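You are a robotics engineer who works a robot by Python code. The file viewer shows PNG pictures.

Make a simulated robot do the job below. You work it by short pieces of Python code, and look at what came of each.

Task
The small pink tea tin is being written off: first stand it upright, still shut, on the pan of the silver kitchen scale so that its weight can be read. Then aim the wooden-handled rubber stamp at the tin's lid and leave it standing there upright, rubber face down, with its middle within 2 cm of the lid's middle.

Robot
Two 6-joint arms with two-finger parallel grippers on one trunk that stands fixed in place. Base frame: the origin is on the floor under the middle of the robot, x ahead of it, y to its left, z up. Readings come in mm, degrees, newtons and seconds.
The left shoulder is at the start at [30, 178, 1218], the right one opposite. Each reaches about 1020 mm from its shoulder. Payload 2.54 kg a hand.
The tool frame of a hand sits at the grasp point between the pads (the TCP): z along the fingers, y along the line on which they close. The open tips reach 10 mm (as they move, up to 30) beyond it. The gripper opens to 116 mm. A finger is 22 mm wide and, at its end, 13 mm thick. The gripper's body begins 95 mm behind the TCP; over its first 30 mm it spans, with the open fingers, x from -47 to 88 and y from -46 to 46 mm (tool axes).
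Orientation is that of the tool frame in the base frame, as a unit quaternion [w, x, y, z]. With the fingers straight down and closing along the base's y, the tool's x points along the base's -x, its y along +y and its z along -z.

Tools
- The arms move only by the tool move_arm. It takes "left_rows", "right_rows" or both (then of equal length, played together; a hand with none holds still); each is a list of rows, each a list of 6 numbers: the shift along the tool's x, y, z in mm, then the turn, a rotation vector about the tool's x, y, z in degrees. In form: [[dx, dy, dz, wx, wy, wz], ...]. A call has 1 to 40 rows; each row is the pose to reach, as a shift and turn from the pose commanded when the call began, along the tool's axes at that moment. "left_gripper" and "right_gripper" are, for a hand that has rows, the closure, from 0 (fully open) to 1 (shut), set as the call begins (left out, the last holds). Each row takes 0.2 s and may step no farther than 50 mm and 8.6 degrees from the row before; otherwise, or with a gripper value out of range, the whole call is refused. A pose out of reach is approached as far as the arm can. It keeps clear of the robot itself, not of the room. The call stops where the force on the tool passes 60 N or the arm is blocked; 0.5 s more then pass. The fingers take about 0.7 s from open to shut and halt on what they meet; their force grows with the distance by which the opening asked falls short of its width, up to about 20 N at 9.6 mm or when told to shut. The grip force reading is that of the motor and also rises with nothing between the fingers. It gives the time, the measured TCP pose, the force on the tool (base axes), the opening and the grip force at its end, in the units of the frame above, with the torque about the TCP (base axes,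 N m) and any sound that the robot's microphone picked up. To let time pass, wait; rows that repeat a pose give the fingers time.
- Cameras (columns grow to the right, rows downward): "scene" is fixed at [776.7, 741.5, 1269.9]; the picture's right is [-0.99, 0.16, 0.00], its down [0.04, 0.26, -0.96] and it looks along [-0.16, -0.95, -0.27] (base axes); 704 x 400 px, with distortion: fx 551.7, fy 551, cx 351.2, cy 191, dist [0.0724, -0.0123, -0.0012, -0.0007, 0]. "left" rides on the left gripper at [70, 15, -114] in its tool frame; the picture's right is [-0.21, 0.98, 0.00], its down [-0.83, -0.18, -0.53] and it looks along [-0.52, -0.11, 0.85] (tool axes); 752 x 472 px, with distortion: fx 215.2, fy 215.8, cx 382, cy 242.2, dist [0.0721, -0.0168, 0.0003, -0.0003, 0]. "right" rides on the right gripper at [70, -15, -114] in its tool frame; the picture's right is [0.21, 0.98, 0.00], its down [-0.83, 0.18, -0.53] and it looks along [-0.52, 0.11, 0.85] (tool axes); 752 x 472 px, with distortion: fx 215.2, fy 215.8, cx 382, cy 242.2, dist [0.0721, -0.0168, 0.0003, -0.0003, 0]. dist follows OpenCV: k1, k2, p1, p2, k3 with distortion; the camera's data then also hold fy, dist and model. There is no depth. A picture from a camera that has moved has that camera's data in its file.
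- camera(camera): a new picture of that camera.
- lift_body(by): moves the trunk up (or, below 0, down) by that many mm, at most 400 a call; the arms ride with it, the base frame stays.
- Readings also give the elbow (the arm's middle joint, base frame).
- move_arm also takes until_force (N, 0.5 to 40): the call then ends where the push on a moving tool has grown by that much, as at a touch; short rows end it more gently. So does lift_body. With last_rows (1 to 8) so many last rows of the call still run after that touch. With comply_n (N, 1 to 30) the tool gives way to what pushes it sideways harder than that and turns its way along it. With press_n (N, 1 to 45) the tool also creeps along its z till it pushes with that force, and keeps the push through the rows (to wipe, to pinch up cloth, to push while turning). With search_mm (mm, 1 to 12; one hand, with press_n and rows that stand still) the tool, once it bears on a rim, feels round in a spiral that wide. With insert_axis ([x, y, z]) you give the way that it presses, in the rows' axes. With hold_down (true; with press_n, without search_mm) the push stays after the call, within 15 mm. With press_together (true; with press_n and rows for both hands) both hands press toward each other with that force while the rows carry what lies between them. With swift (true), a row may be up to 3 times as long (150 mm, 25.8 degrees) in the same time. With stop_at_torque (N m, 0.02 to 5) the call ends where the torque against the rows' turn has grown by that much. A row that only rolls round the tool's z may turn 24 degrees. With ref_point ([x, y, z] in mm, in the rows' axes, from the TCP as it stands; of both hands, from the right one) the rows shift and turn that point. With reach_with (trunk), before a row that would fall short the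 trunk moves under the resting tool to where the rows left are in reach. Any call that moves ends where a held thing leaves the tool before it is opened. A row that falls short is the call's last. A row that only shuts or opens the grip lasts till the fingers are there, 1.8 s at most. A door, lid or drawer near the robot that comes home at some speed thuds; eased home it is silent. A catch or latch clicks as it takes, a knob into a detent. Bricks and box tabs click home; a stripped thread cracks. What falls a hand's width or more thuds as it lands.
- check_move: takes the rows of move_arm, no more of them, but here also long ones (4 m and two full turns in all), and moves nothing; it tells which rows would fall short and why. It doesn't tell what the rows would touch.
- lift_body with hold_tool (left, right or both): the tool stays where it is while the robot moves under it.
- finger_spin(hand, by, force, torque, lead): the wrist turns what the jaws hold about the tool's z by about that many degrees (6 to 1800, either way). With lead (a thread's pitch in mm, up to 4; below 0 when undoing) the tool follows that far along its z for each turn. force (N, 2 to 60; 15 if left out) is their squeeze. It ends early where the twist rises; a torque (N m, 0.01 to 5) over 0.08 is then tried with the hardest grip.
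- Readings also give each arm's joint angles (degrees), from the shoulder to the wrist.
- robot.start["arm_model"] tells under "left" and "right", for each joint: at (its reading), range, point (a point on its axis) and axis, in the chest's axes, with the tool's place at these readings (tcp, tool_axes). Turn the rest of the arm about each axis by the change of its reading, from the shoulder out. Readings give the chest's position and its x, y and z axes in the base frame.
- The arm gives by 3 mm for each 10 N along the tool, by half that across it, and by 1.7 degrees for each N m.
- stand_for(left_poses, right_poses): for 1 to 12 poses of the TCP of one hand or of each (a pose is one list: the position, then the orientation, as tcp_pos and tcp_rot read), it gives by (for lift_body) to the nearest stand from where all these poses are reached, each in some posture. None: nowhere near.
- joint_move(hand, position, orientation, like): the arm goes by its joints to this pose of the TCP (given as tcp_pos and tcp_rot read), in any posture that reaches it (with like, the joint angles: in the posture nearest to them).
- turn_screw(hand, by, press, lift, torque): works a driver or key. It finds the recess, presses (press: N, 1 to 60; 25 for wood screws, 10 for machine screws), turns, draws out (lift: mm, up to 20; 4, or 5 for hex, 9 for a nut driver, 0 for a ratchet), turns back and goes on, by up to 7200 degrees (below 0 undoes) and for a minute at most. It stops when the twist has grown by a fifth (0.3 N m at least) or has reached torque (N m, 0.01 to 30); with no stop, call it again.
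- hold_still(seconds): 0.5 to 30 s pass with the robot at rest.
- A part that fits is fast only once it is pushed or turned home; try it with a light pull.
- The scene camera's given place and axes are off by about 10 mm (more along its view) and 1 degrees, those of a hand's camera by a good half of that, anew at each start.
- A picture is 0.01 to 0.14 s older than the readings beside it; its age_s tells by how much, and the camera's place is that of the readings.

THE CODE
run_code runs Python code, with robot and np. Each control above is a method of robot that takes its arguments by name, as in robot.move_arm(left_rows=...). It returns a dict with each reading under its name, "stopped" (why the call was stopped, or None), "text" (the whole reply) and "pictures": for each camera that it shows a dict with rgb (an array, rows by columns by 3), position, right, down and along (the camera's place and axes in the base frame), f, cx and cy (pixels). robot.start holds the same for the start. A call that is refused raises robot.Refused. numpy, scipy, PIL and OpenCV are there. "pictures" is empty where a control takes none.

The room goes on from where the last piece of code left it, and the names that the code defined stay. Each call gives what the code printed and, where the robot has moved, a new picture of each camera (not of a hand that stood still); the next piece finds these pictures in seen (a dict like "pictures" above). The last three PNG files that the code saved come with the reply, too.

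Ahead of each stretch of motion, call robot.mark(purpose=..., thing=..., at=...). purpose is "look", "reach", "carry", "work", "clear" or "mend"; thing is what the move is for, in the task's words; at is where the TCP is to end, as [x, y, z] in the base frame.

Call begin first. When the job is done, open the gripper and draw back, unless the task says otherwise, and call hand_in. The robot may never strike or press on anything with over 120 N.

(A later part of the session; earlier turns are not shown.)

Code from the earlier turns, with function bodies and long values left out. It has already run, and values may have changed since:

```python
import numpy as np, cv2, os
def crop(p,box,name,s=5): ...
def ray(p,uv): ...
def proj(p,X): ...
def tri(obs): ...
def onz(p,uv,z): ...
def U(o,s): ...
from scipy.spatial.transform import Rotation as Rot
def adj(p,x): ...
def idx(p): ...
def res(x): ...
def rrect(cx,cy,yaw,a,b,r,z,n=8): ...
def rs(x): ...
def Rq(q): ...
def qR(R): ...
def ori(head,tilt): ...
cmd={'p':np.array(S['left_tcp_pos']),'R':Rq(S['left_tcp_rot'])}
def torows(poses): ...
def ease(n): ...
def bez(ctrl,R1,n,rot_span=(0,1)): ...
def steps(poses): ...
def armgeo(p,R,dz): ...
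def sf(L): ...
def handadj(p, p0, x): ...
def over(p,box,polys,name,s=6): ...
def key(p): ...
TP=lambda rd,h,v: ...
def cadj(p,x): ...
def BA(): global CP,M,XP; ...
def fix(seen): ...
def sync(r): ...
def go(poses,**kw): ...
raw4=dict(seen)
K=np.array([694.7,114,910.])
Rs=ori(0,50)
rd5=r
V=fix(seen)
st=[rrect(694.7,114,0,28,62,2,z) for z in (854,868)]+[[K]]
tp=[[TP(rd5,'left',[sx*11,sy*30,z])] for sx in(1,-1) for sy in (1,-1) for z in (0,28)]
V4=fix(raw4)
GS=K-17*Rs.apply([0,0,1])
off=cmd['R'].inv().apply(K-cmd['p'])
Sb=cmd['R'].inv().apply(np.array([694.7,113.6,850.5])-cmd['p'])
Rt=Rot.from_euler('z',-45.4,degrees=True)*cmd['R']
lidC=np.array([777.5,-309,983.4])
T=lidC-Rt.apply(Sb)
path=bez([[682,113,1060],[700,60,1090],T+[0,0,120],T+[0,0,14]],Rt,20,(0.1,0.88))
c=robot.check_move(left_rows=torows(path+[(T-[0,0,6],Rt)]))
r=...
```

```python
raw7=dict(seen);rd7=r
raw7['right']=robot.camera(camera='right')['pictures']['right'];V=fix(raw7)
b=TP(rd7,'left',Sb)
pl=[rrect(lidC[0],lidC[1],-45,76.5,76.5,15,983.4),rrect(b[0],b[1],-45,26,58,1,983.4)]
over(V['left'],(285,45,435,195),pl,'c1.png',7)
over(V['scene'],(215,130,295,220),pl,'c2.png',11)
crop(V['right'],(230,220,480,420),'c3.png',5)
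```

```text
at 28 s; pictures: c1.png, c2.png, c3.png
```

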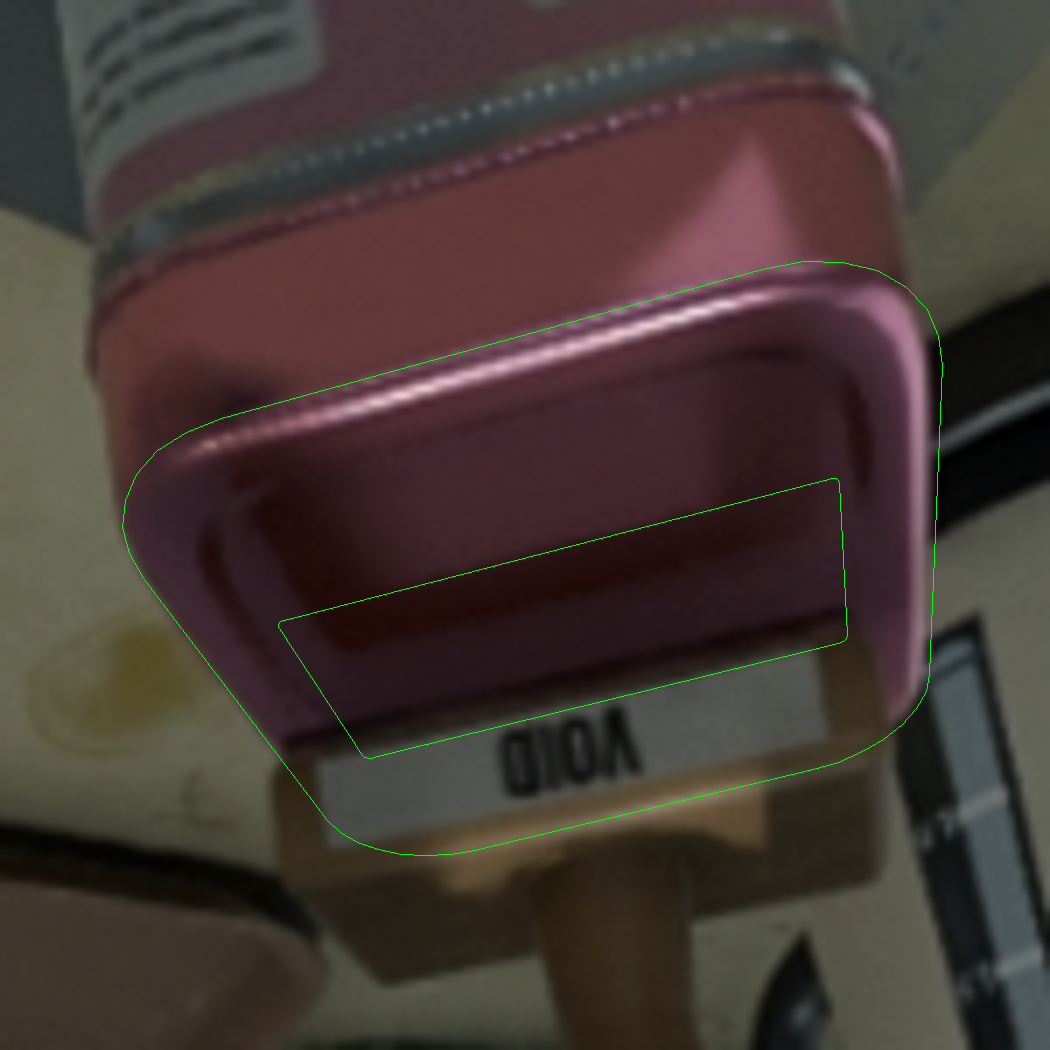

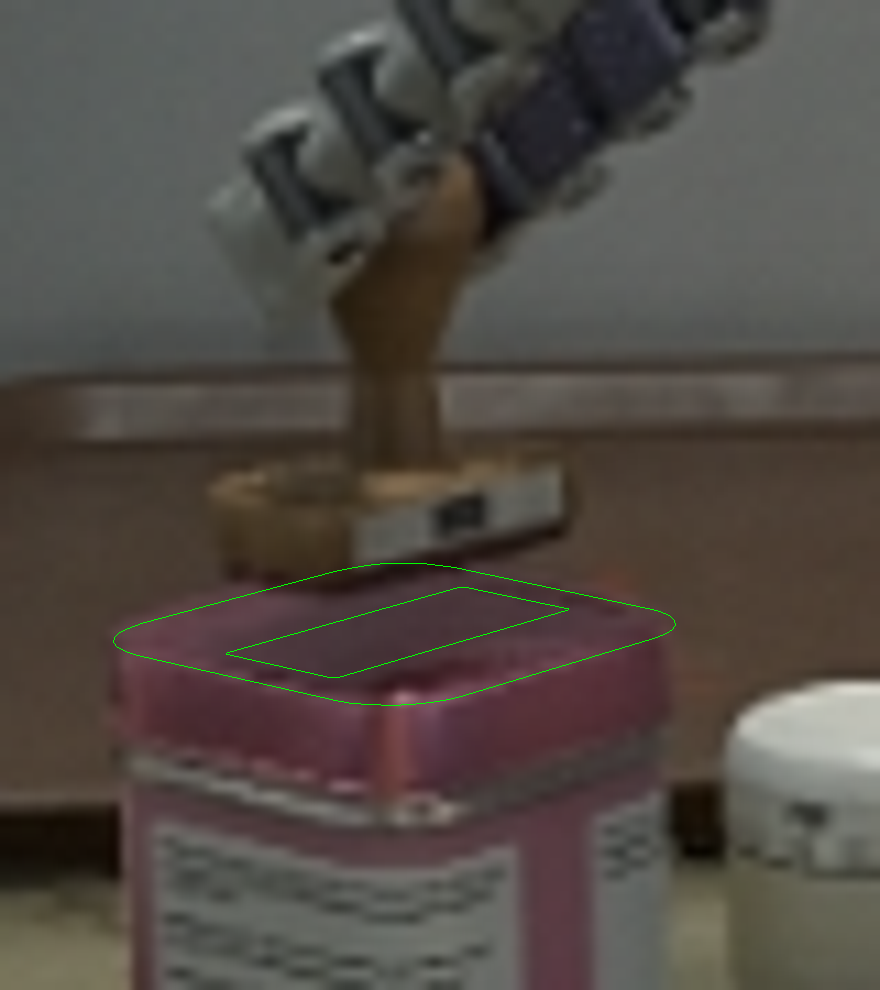

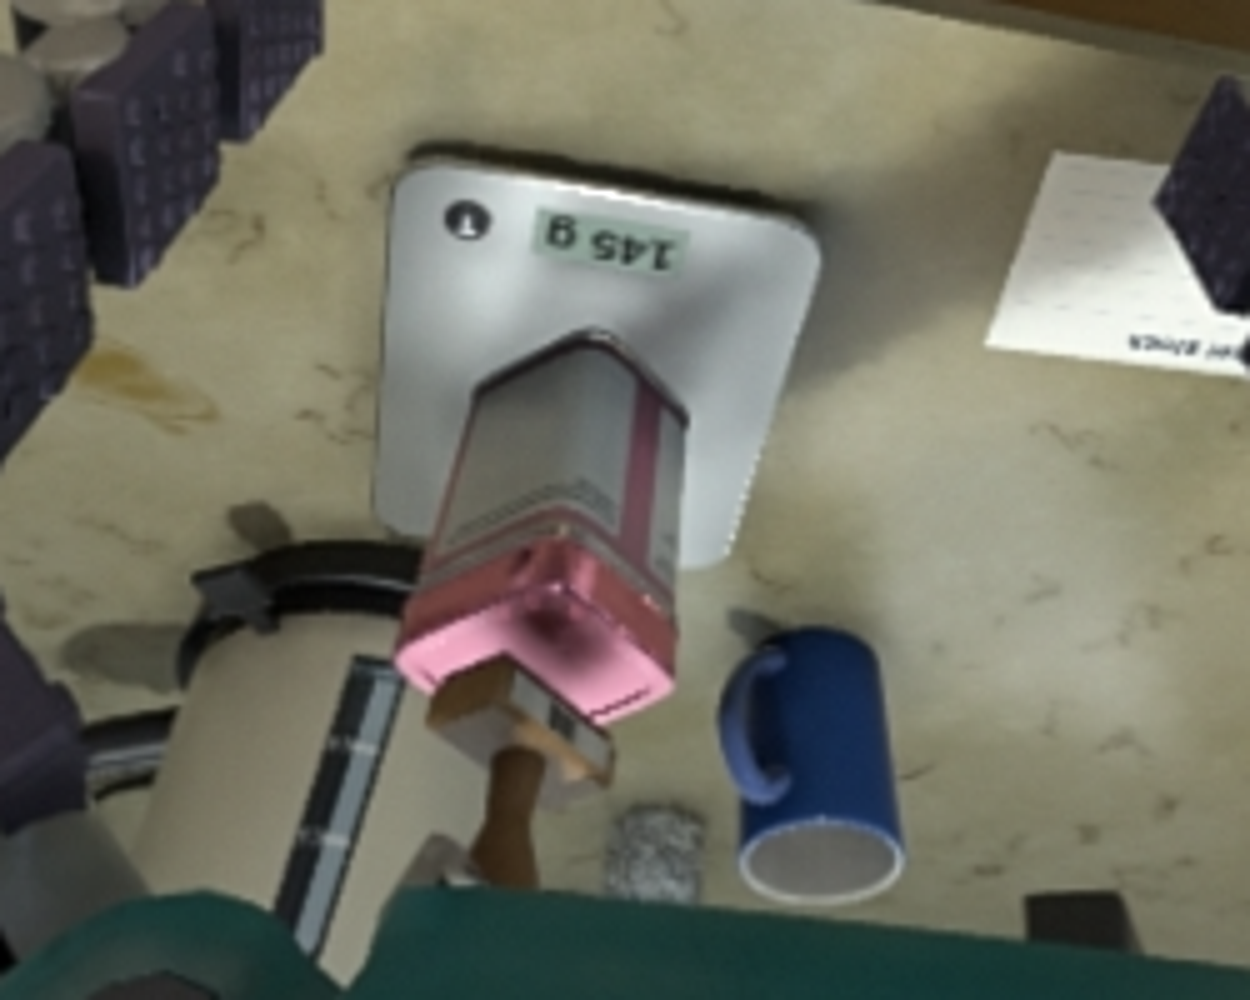

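```python
p0=cmd['p']+cmd['R'].apply([0,-0.6,0])
path=[(p0-[0,0,d],cmd['R']) for d in (4,7.5,10,11.5,12.5,13.5,14.5,15.5,16.5,17.5)]
r=go(path,until_force=2)
print('bottom-lid',TP(r,'left',Sb)-lidC)
pr=robot.camera(camera='right')['pictures']['right'];crop(pr,(270,230,430,410),'c3.png',5)
```

```text
time_s: 29.9
left_tcp_pos: [767.6, -300.3, 1056.5]
left_tcp_rot: [0.388, 0.347, 0.838, -0.164]
left_wrist_force: [0.7, -0.3, 0.9]
left_wrist_torque: [-0.01, 0.04, 0.0]
left_width: 30.8
left_gripper_force: 14.4
left_joint angles: [-29.7, 54.0, 0.0, 109.5, 18.0, 42.4, -23.4]
left_elbow: [276.3, 36.6, 1326.0]
stopped in row 6 (left hand): the force on the tool changed by as much as was asked; the commanded pose now lies on the row's line, as far along as the tool got
bottom-lid [-1.24225228  0.41513469  0.82853668]
at 30 s; pictures: scene, left, c3.png
```

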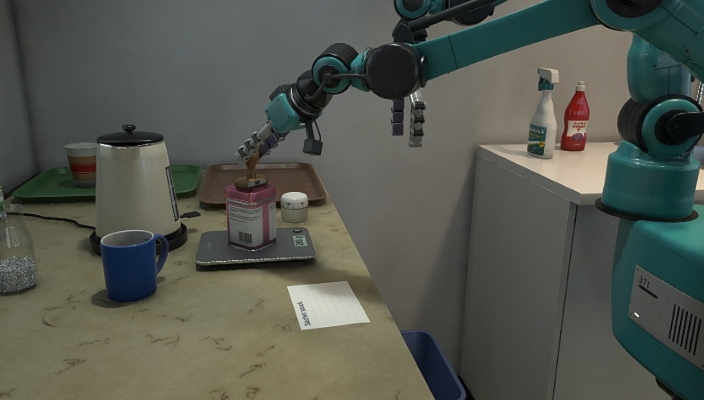

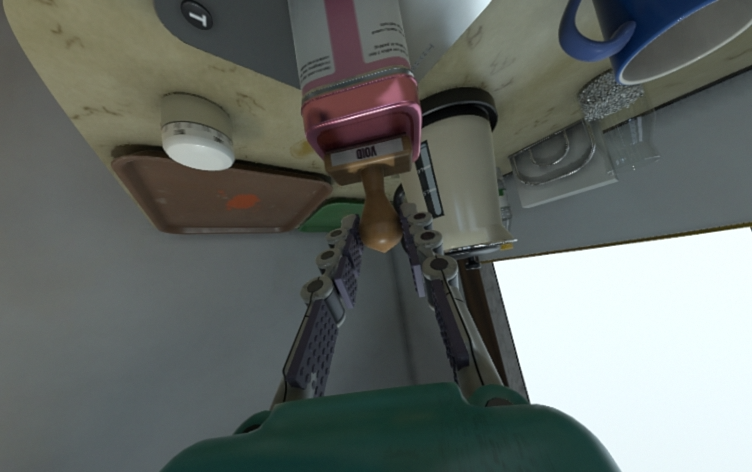

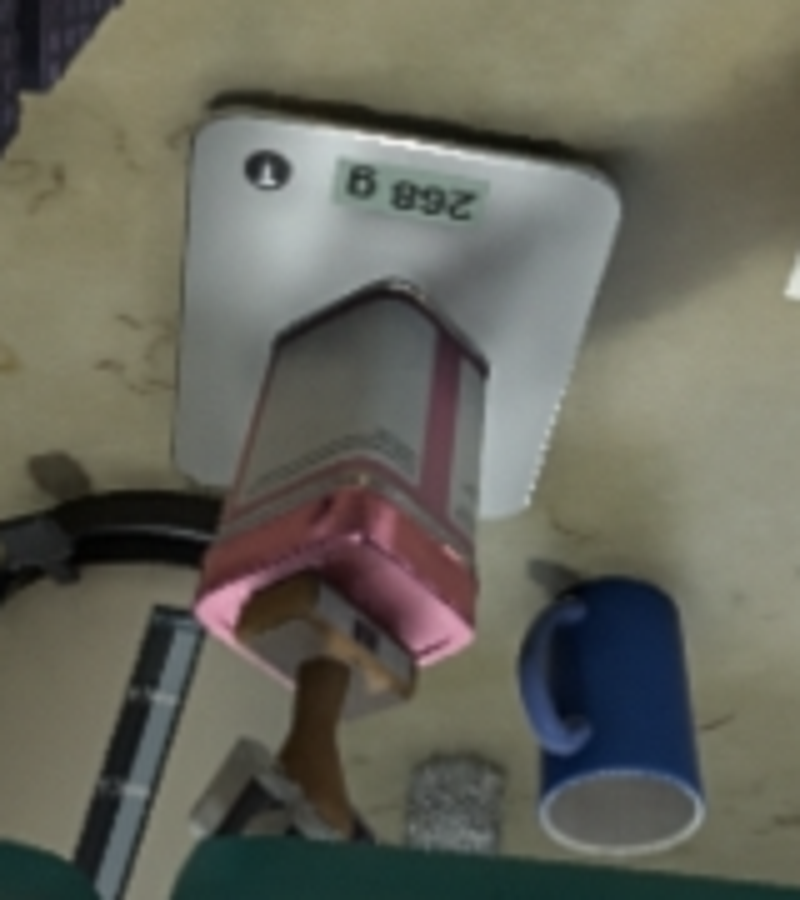

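```python
z=cmd['R'].apply([0,0,1]);back=cmd['p']-150*z+[5,30,-15]
path=bez([cmd['p']-100*z,back],cmd['R'],8)
c=robot.check_move(left_rows=torows(path));print(c['text'],back)
if 'every row' in c['text']:
    robot.mark(purpose="clear",thing="wooden-handled rubber stamp",at=back.tolist())
    r=robot.move_arm(left_rows=[[0,0,0,0,0,0]],left_gripper=0.48);print(r['left_width'])
    if r['left_width']>52:
        r=go(path,left_gripper=0.0)
V=fix({k:robot.camera(camera=k)['pictures'][k] for k in('scene','left','right')})
pl=[rrect(lidC[0],lidC[1],-45,76.5,76.5,15,983.4),[lidC+[0,0,60]]]
over(V['left'],(270,60,440,240),pl,'c1.png',6)
over(V['scene'],(205,135,325,275),pl,'c2.png',7)
over(V['right'],(270,230,430,410),pl,'c3.png',5)
```

```text
every row is in reach [ 692.13668309 -188.68718999 1138.27295012]
60.5
time_s: 32.7
left_tcp_pos: [691.2, -188.2, 1137.7]
left_tcp_rot: [0.388, 0.347, 0.838, -0.163]
left_wrist_force: [0.2, 1.2, 1.1]
left_wrist_torque: [0.01, 0.0, 0.0]
left_width: 115.7
left_gripper_force: 0.0
left_joint angles: [-23.8, 29.8, 0.0, 112.7, 23.6, 44.6, -31.3]
left_elbow: [192.0, 107.7, 1424.5]
at 33 s; pictures: scene, left, c1.png, c2.png, c3.png
```

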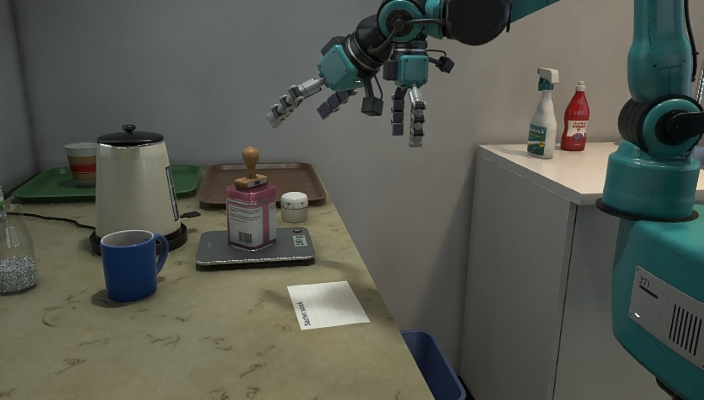

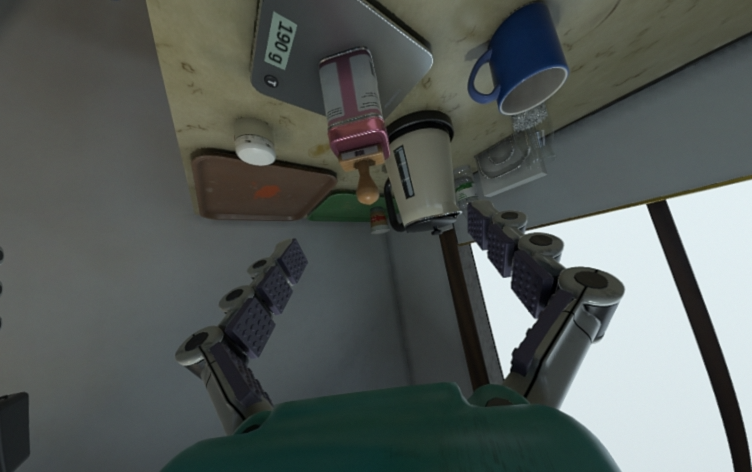

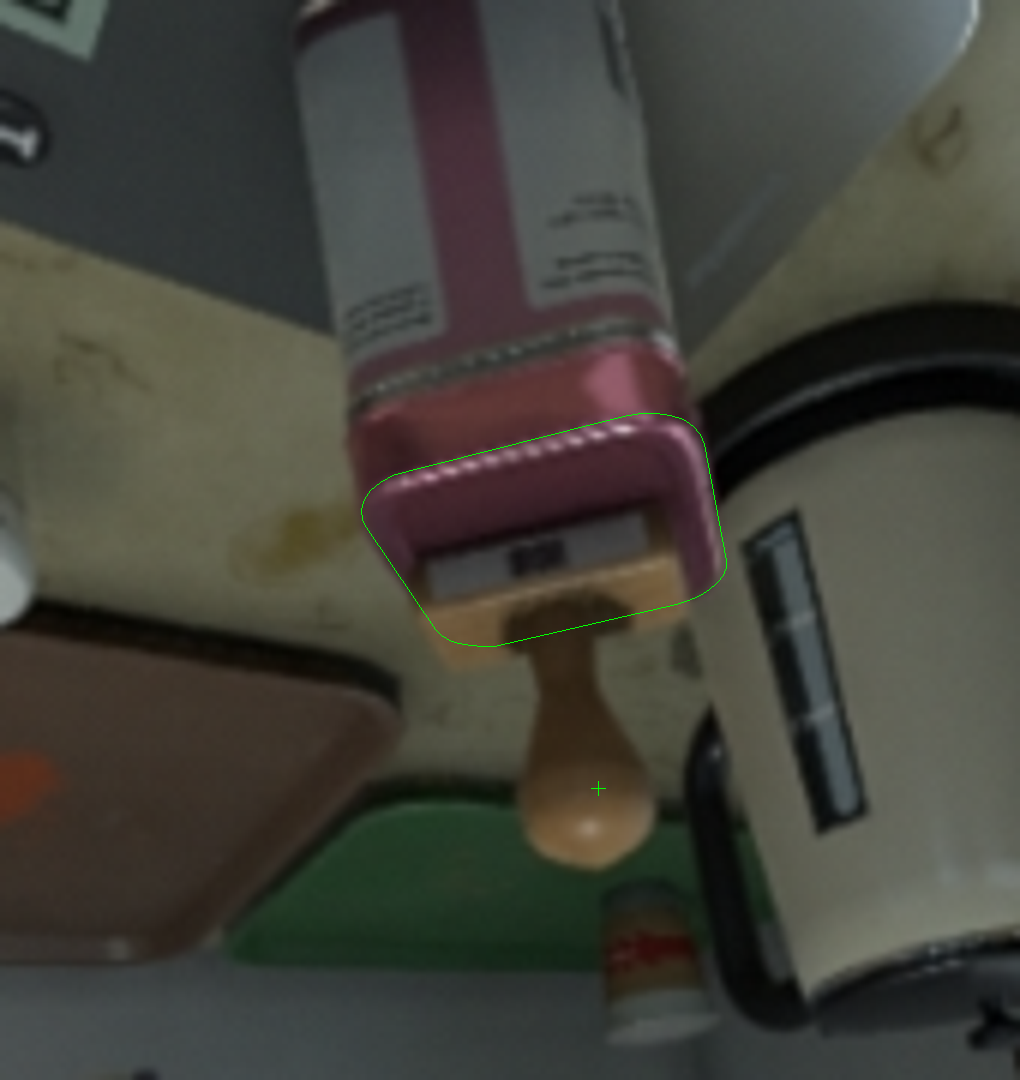

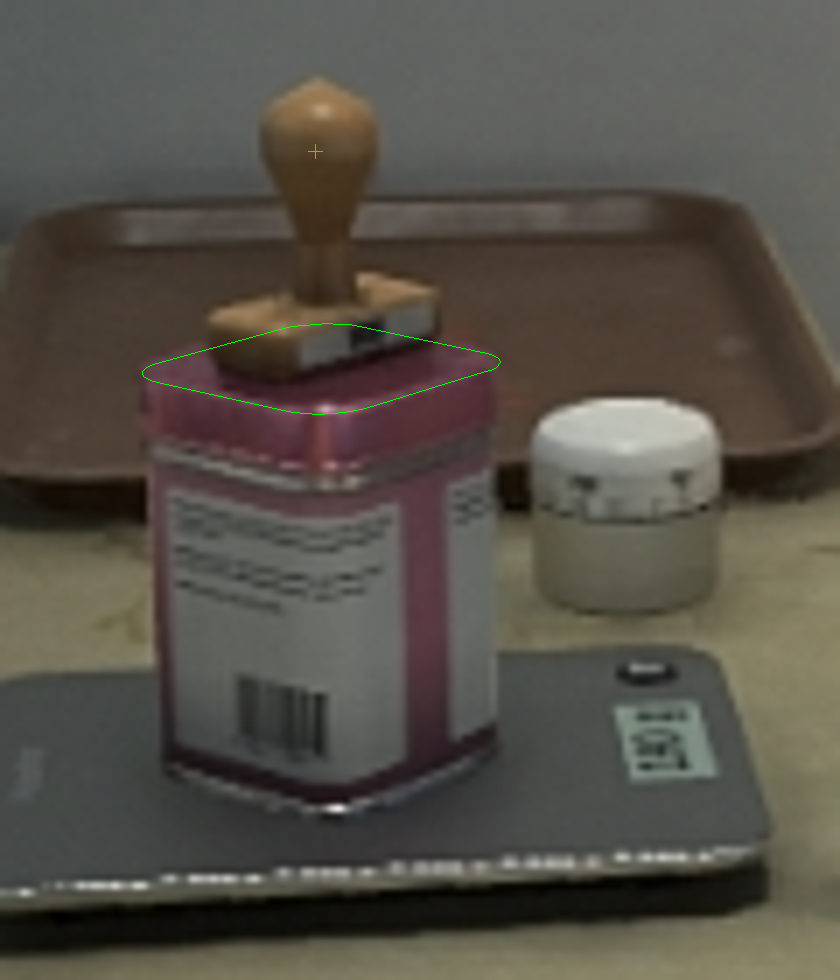

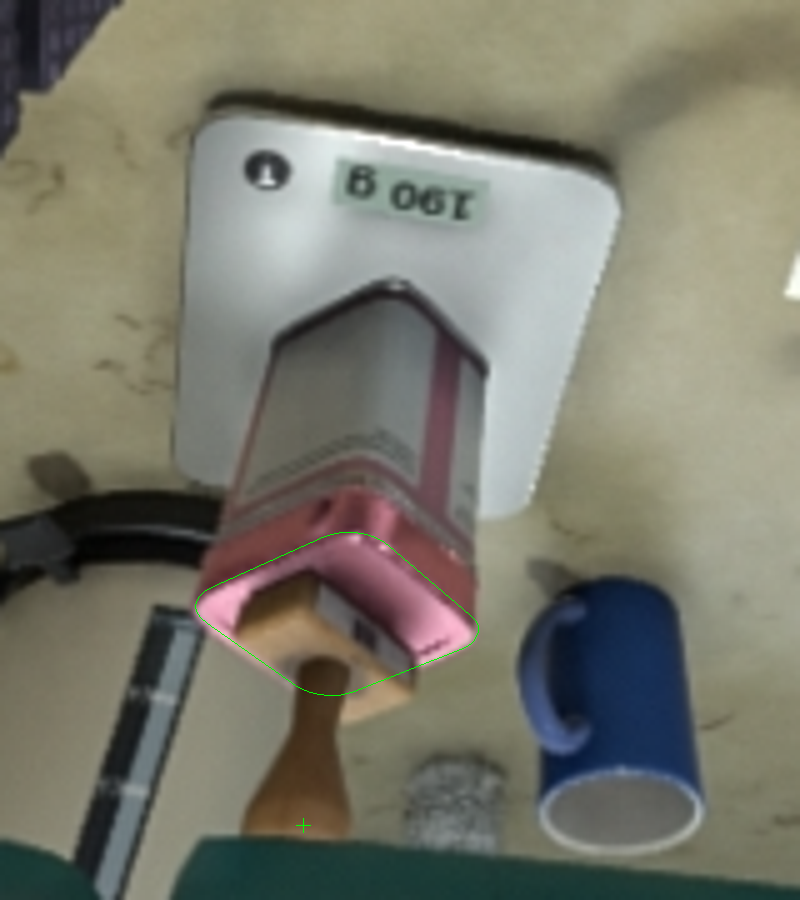

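Request:
hand_in()

```text
Handed in.
```

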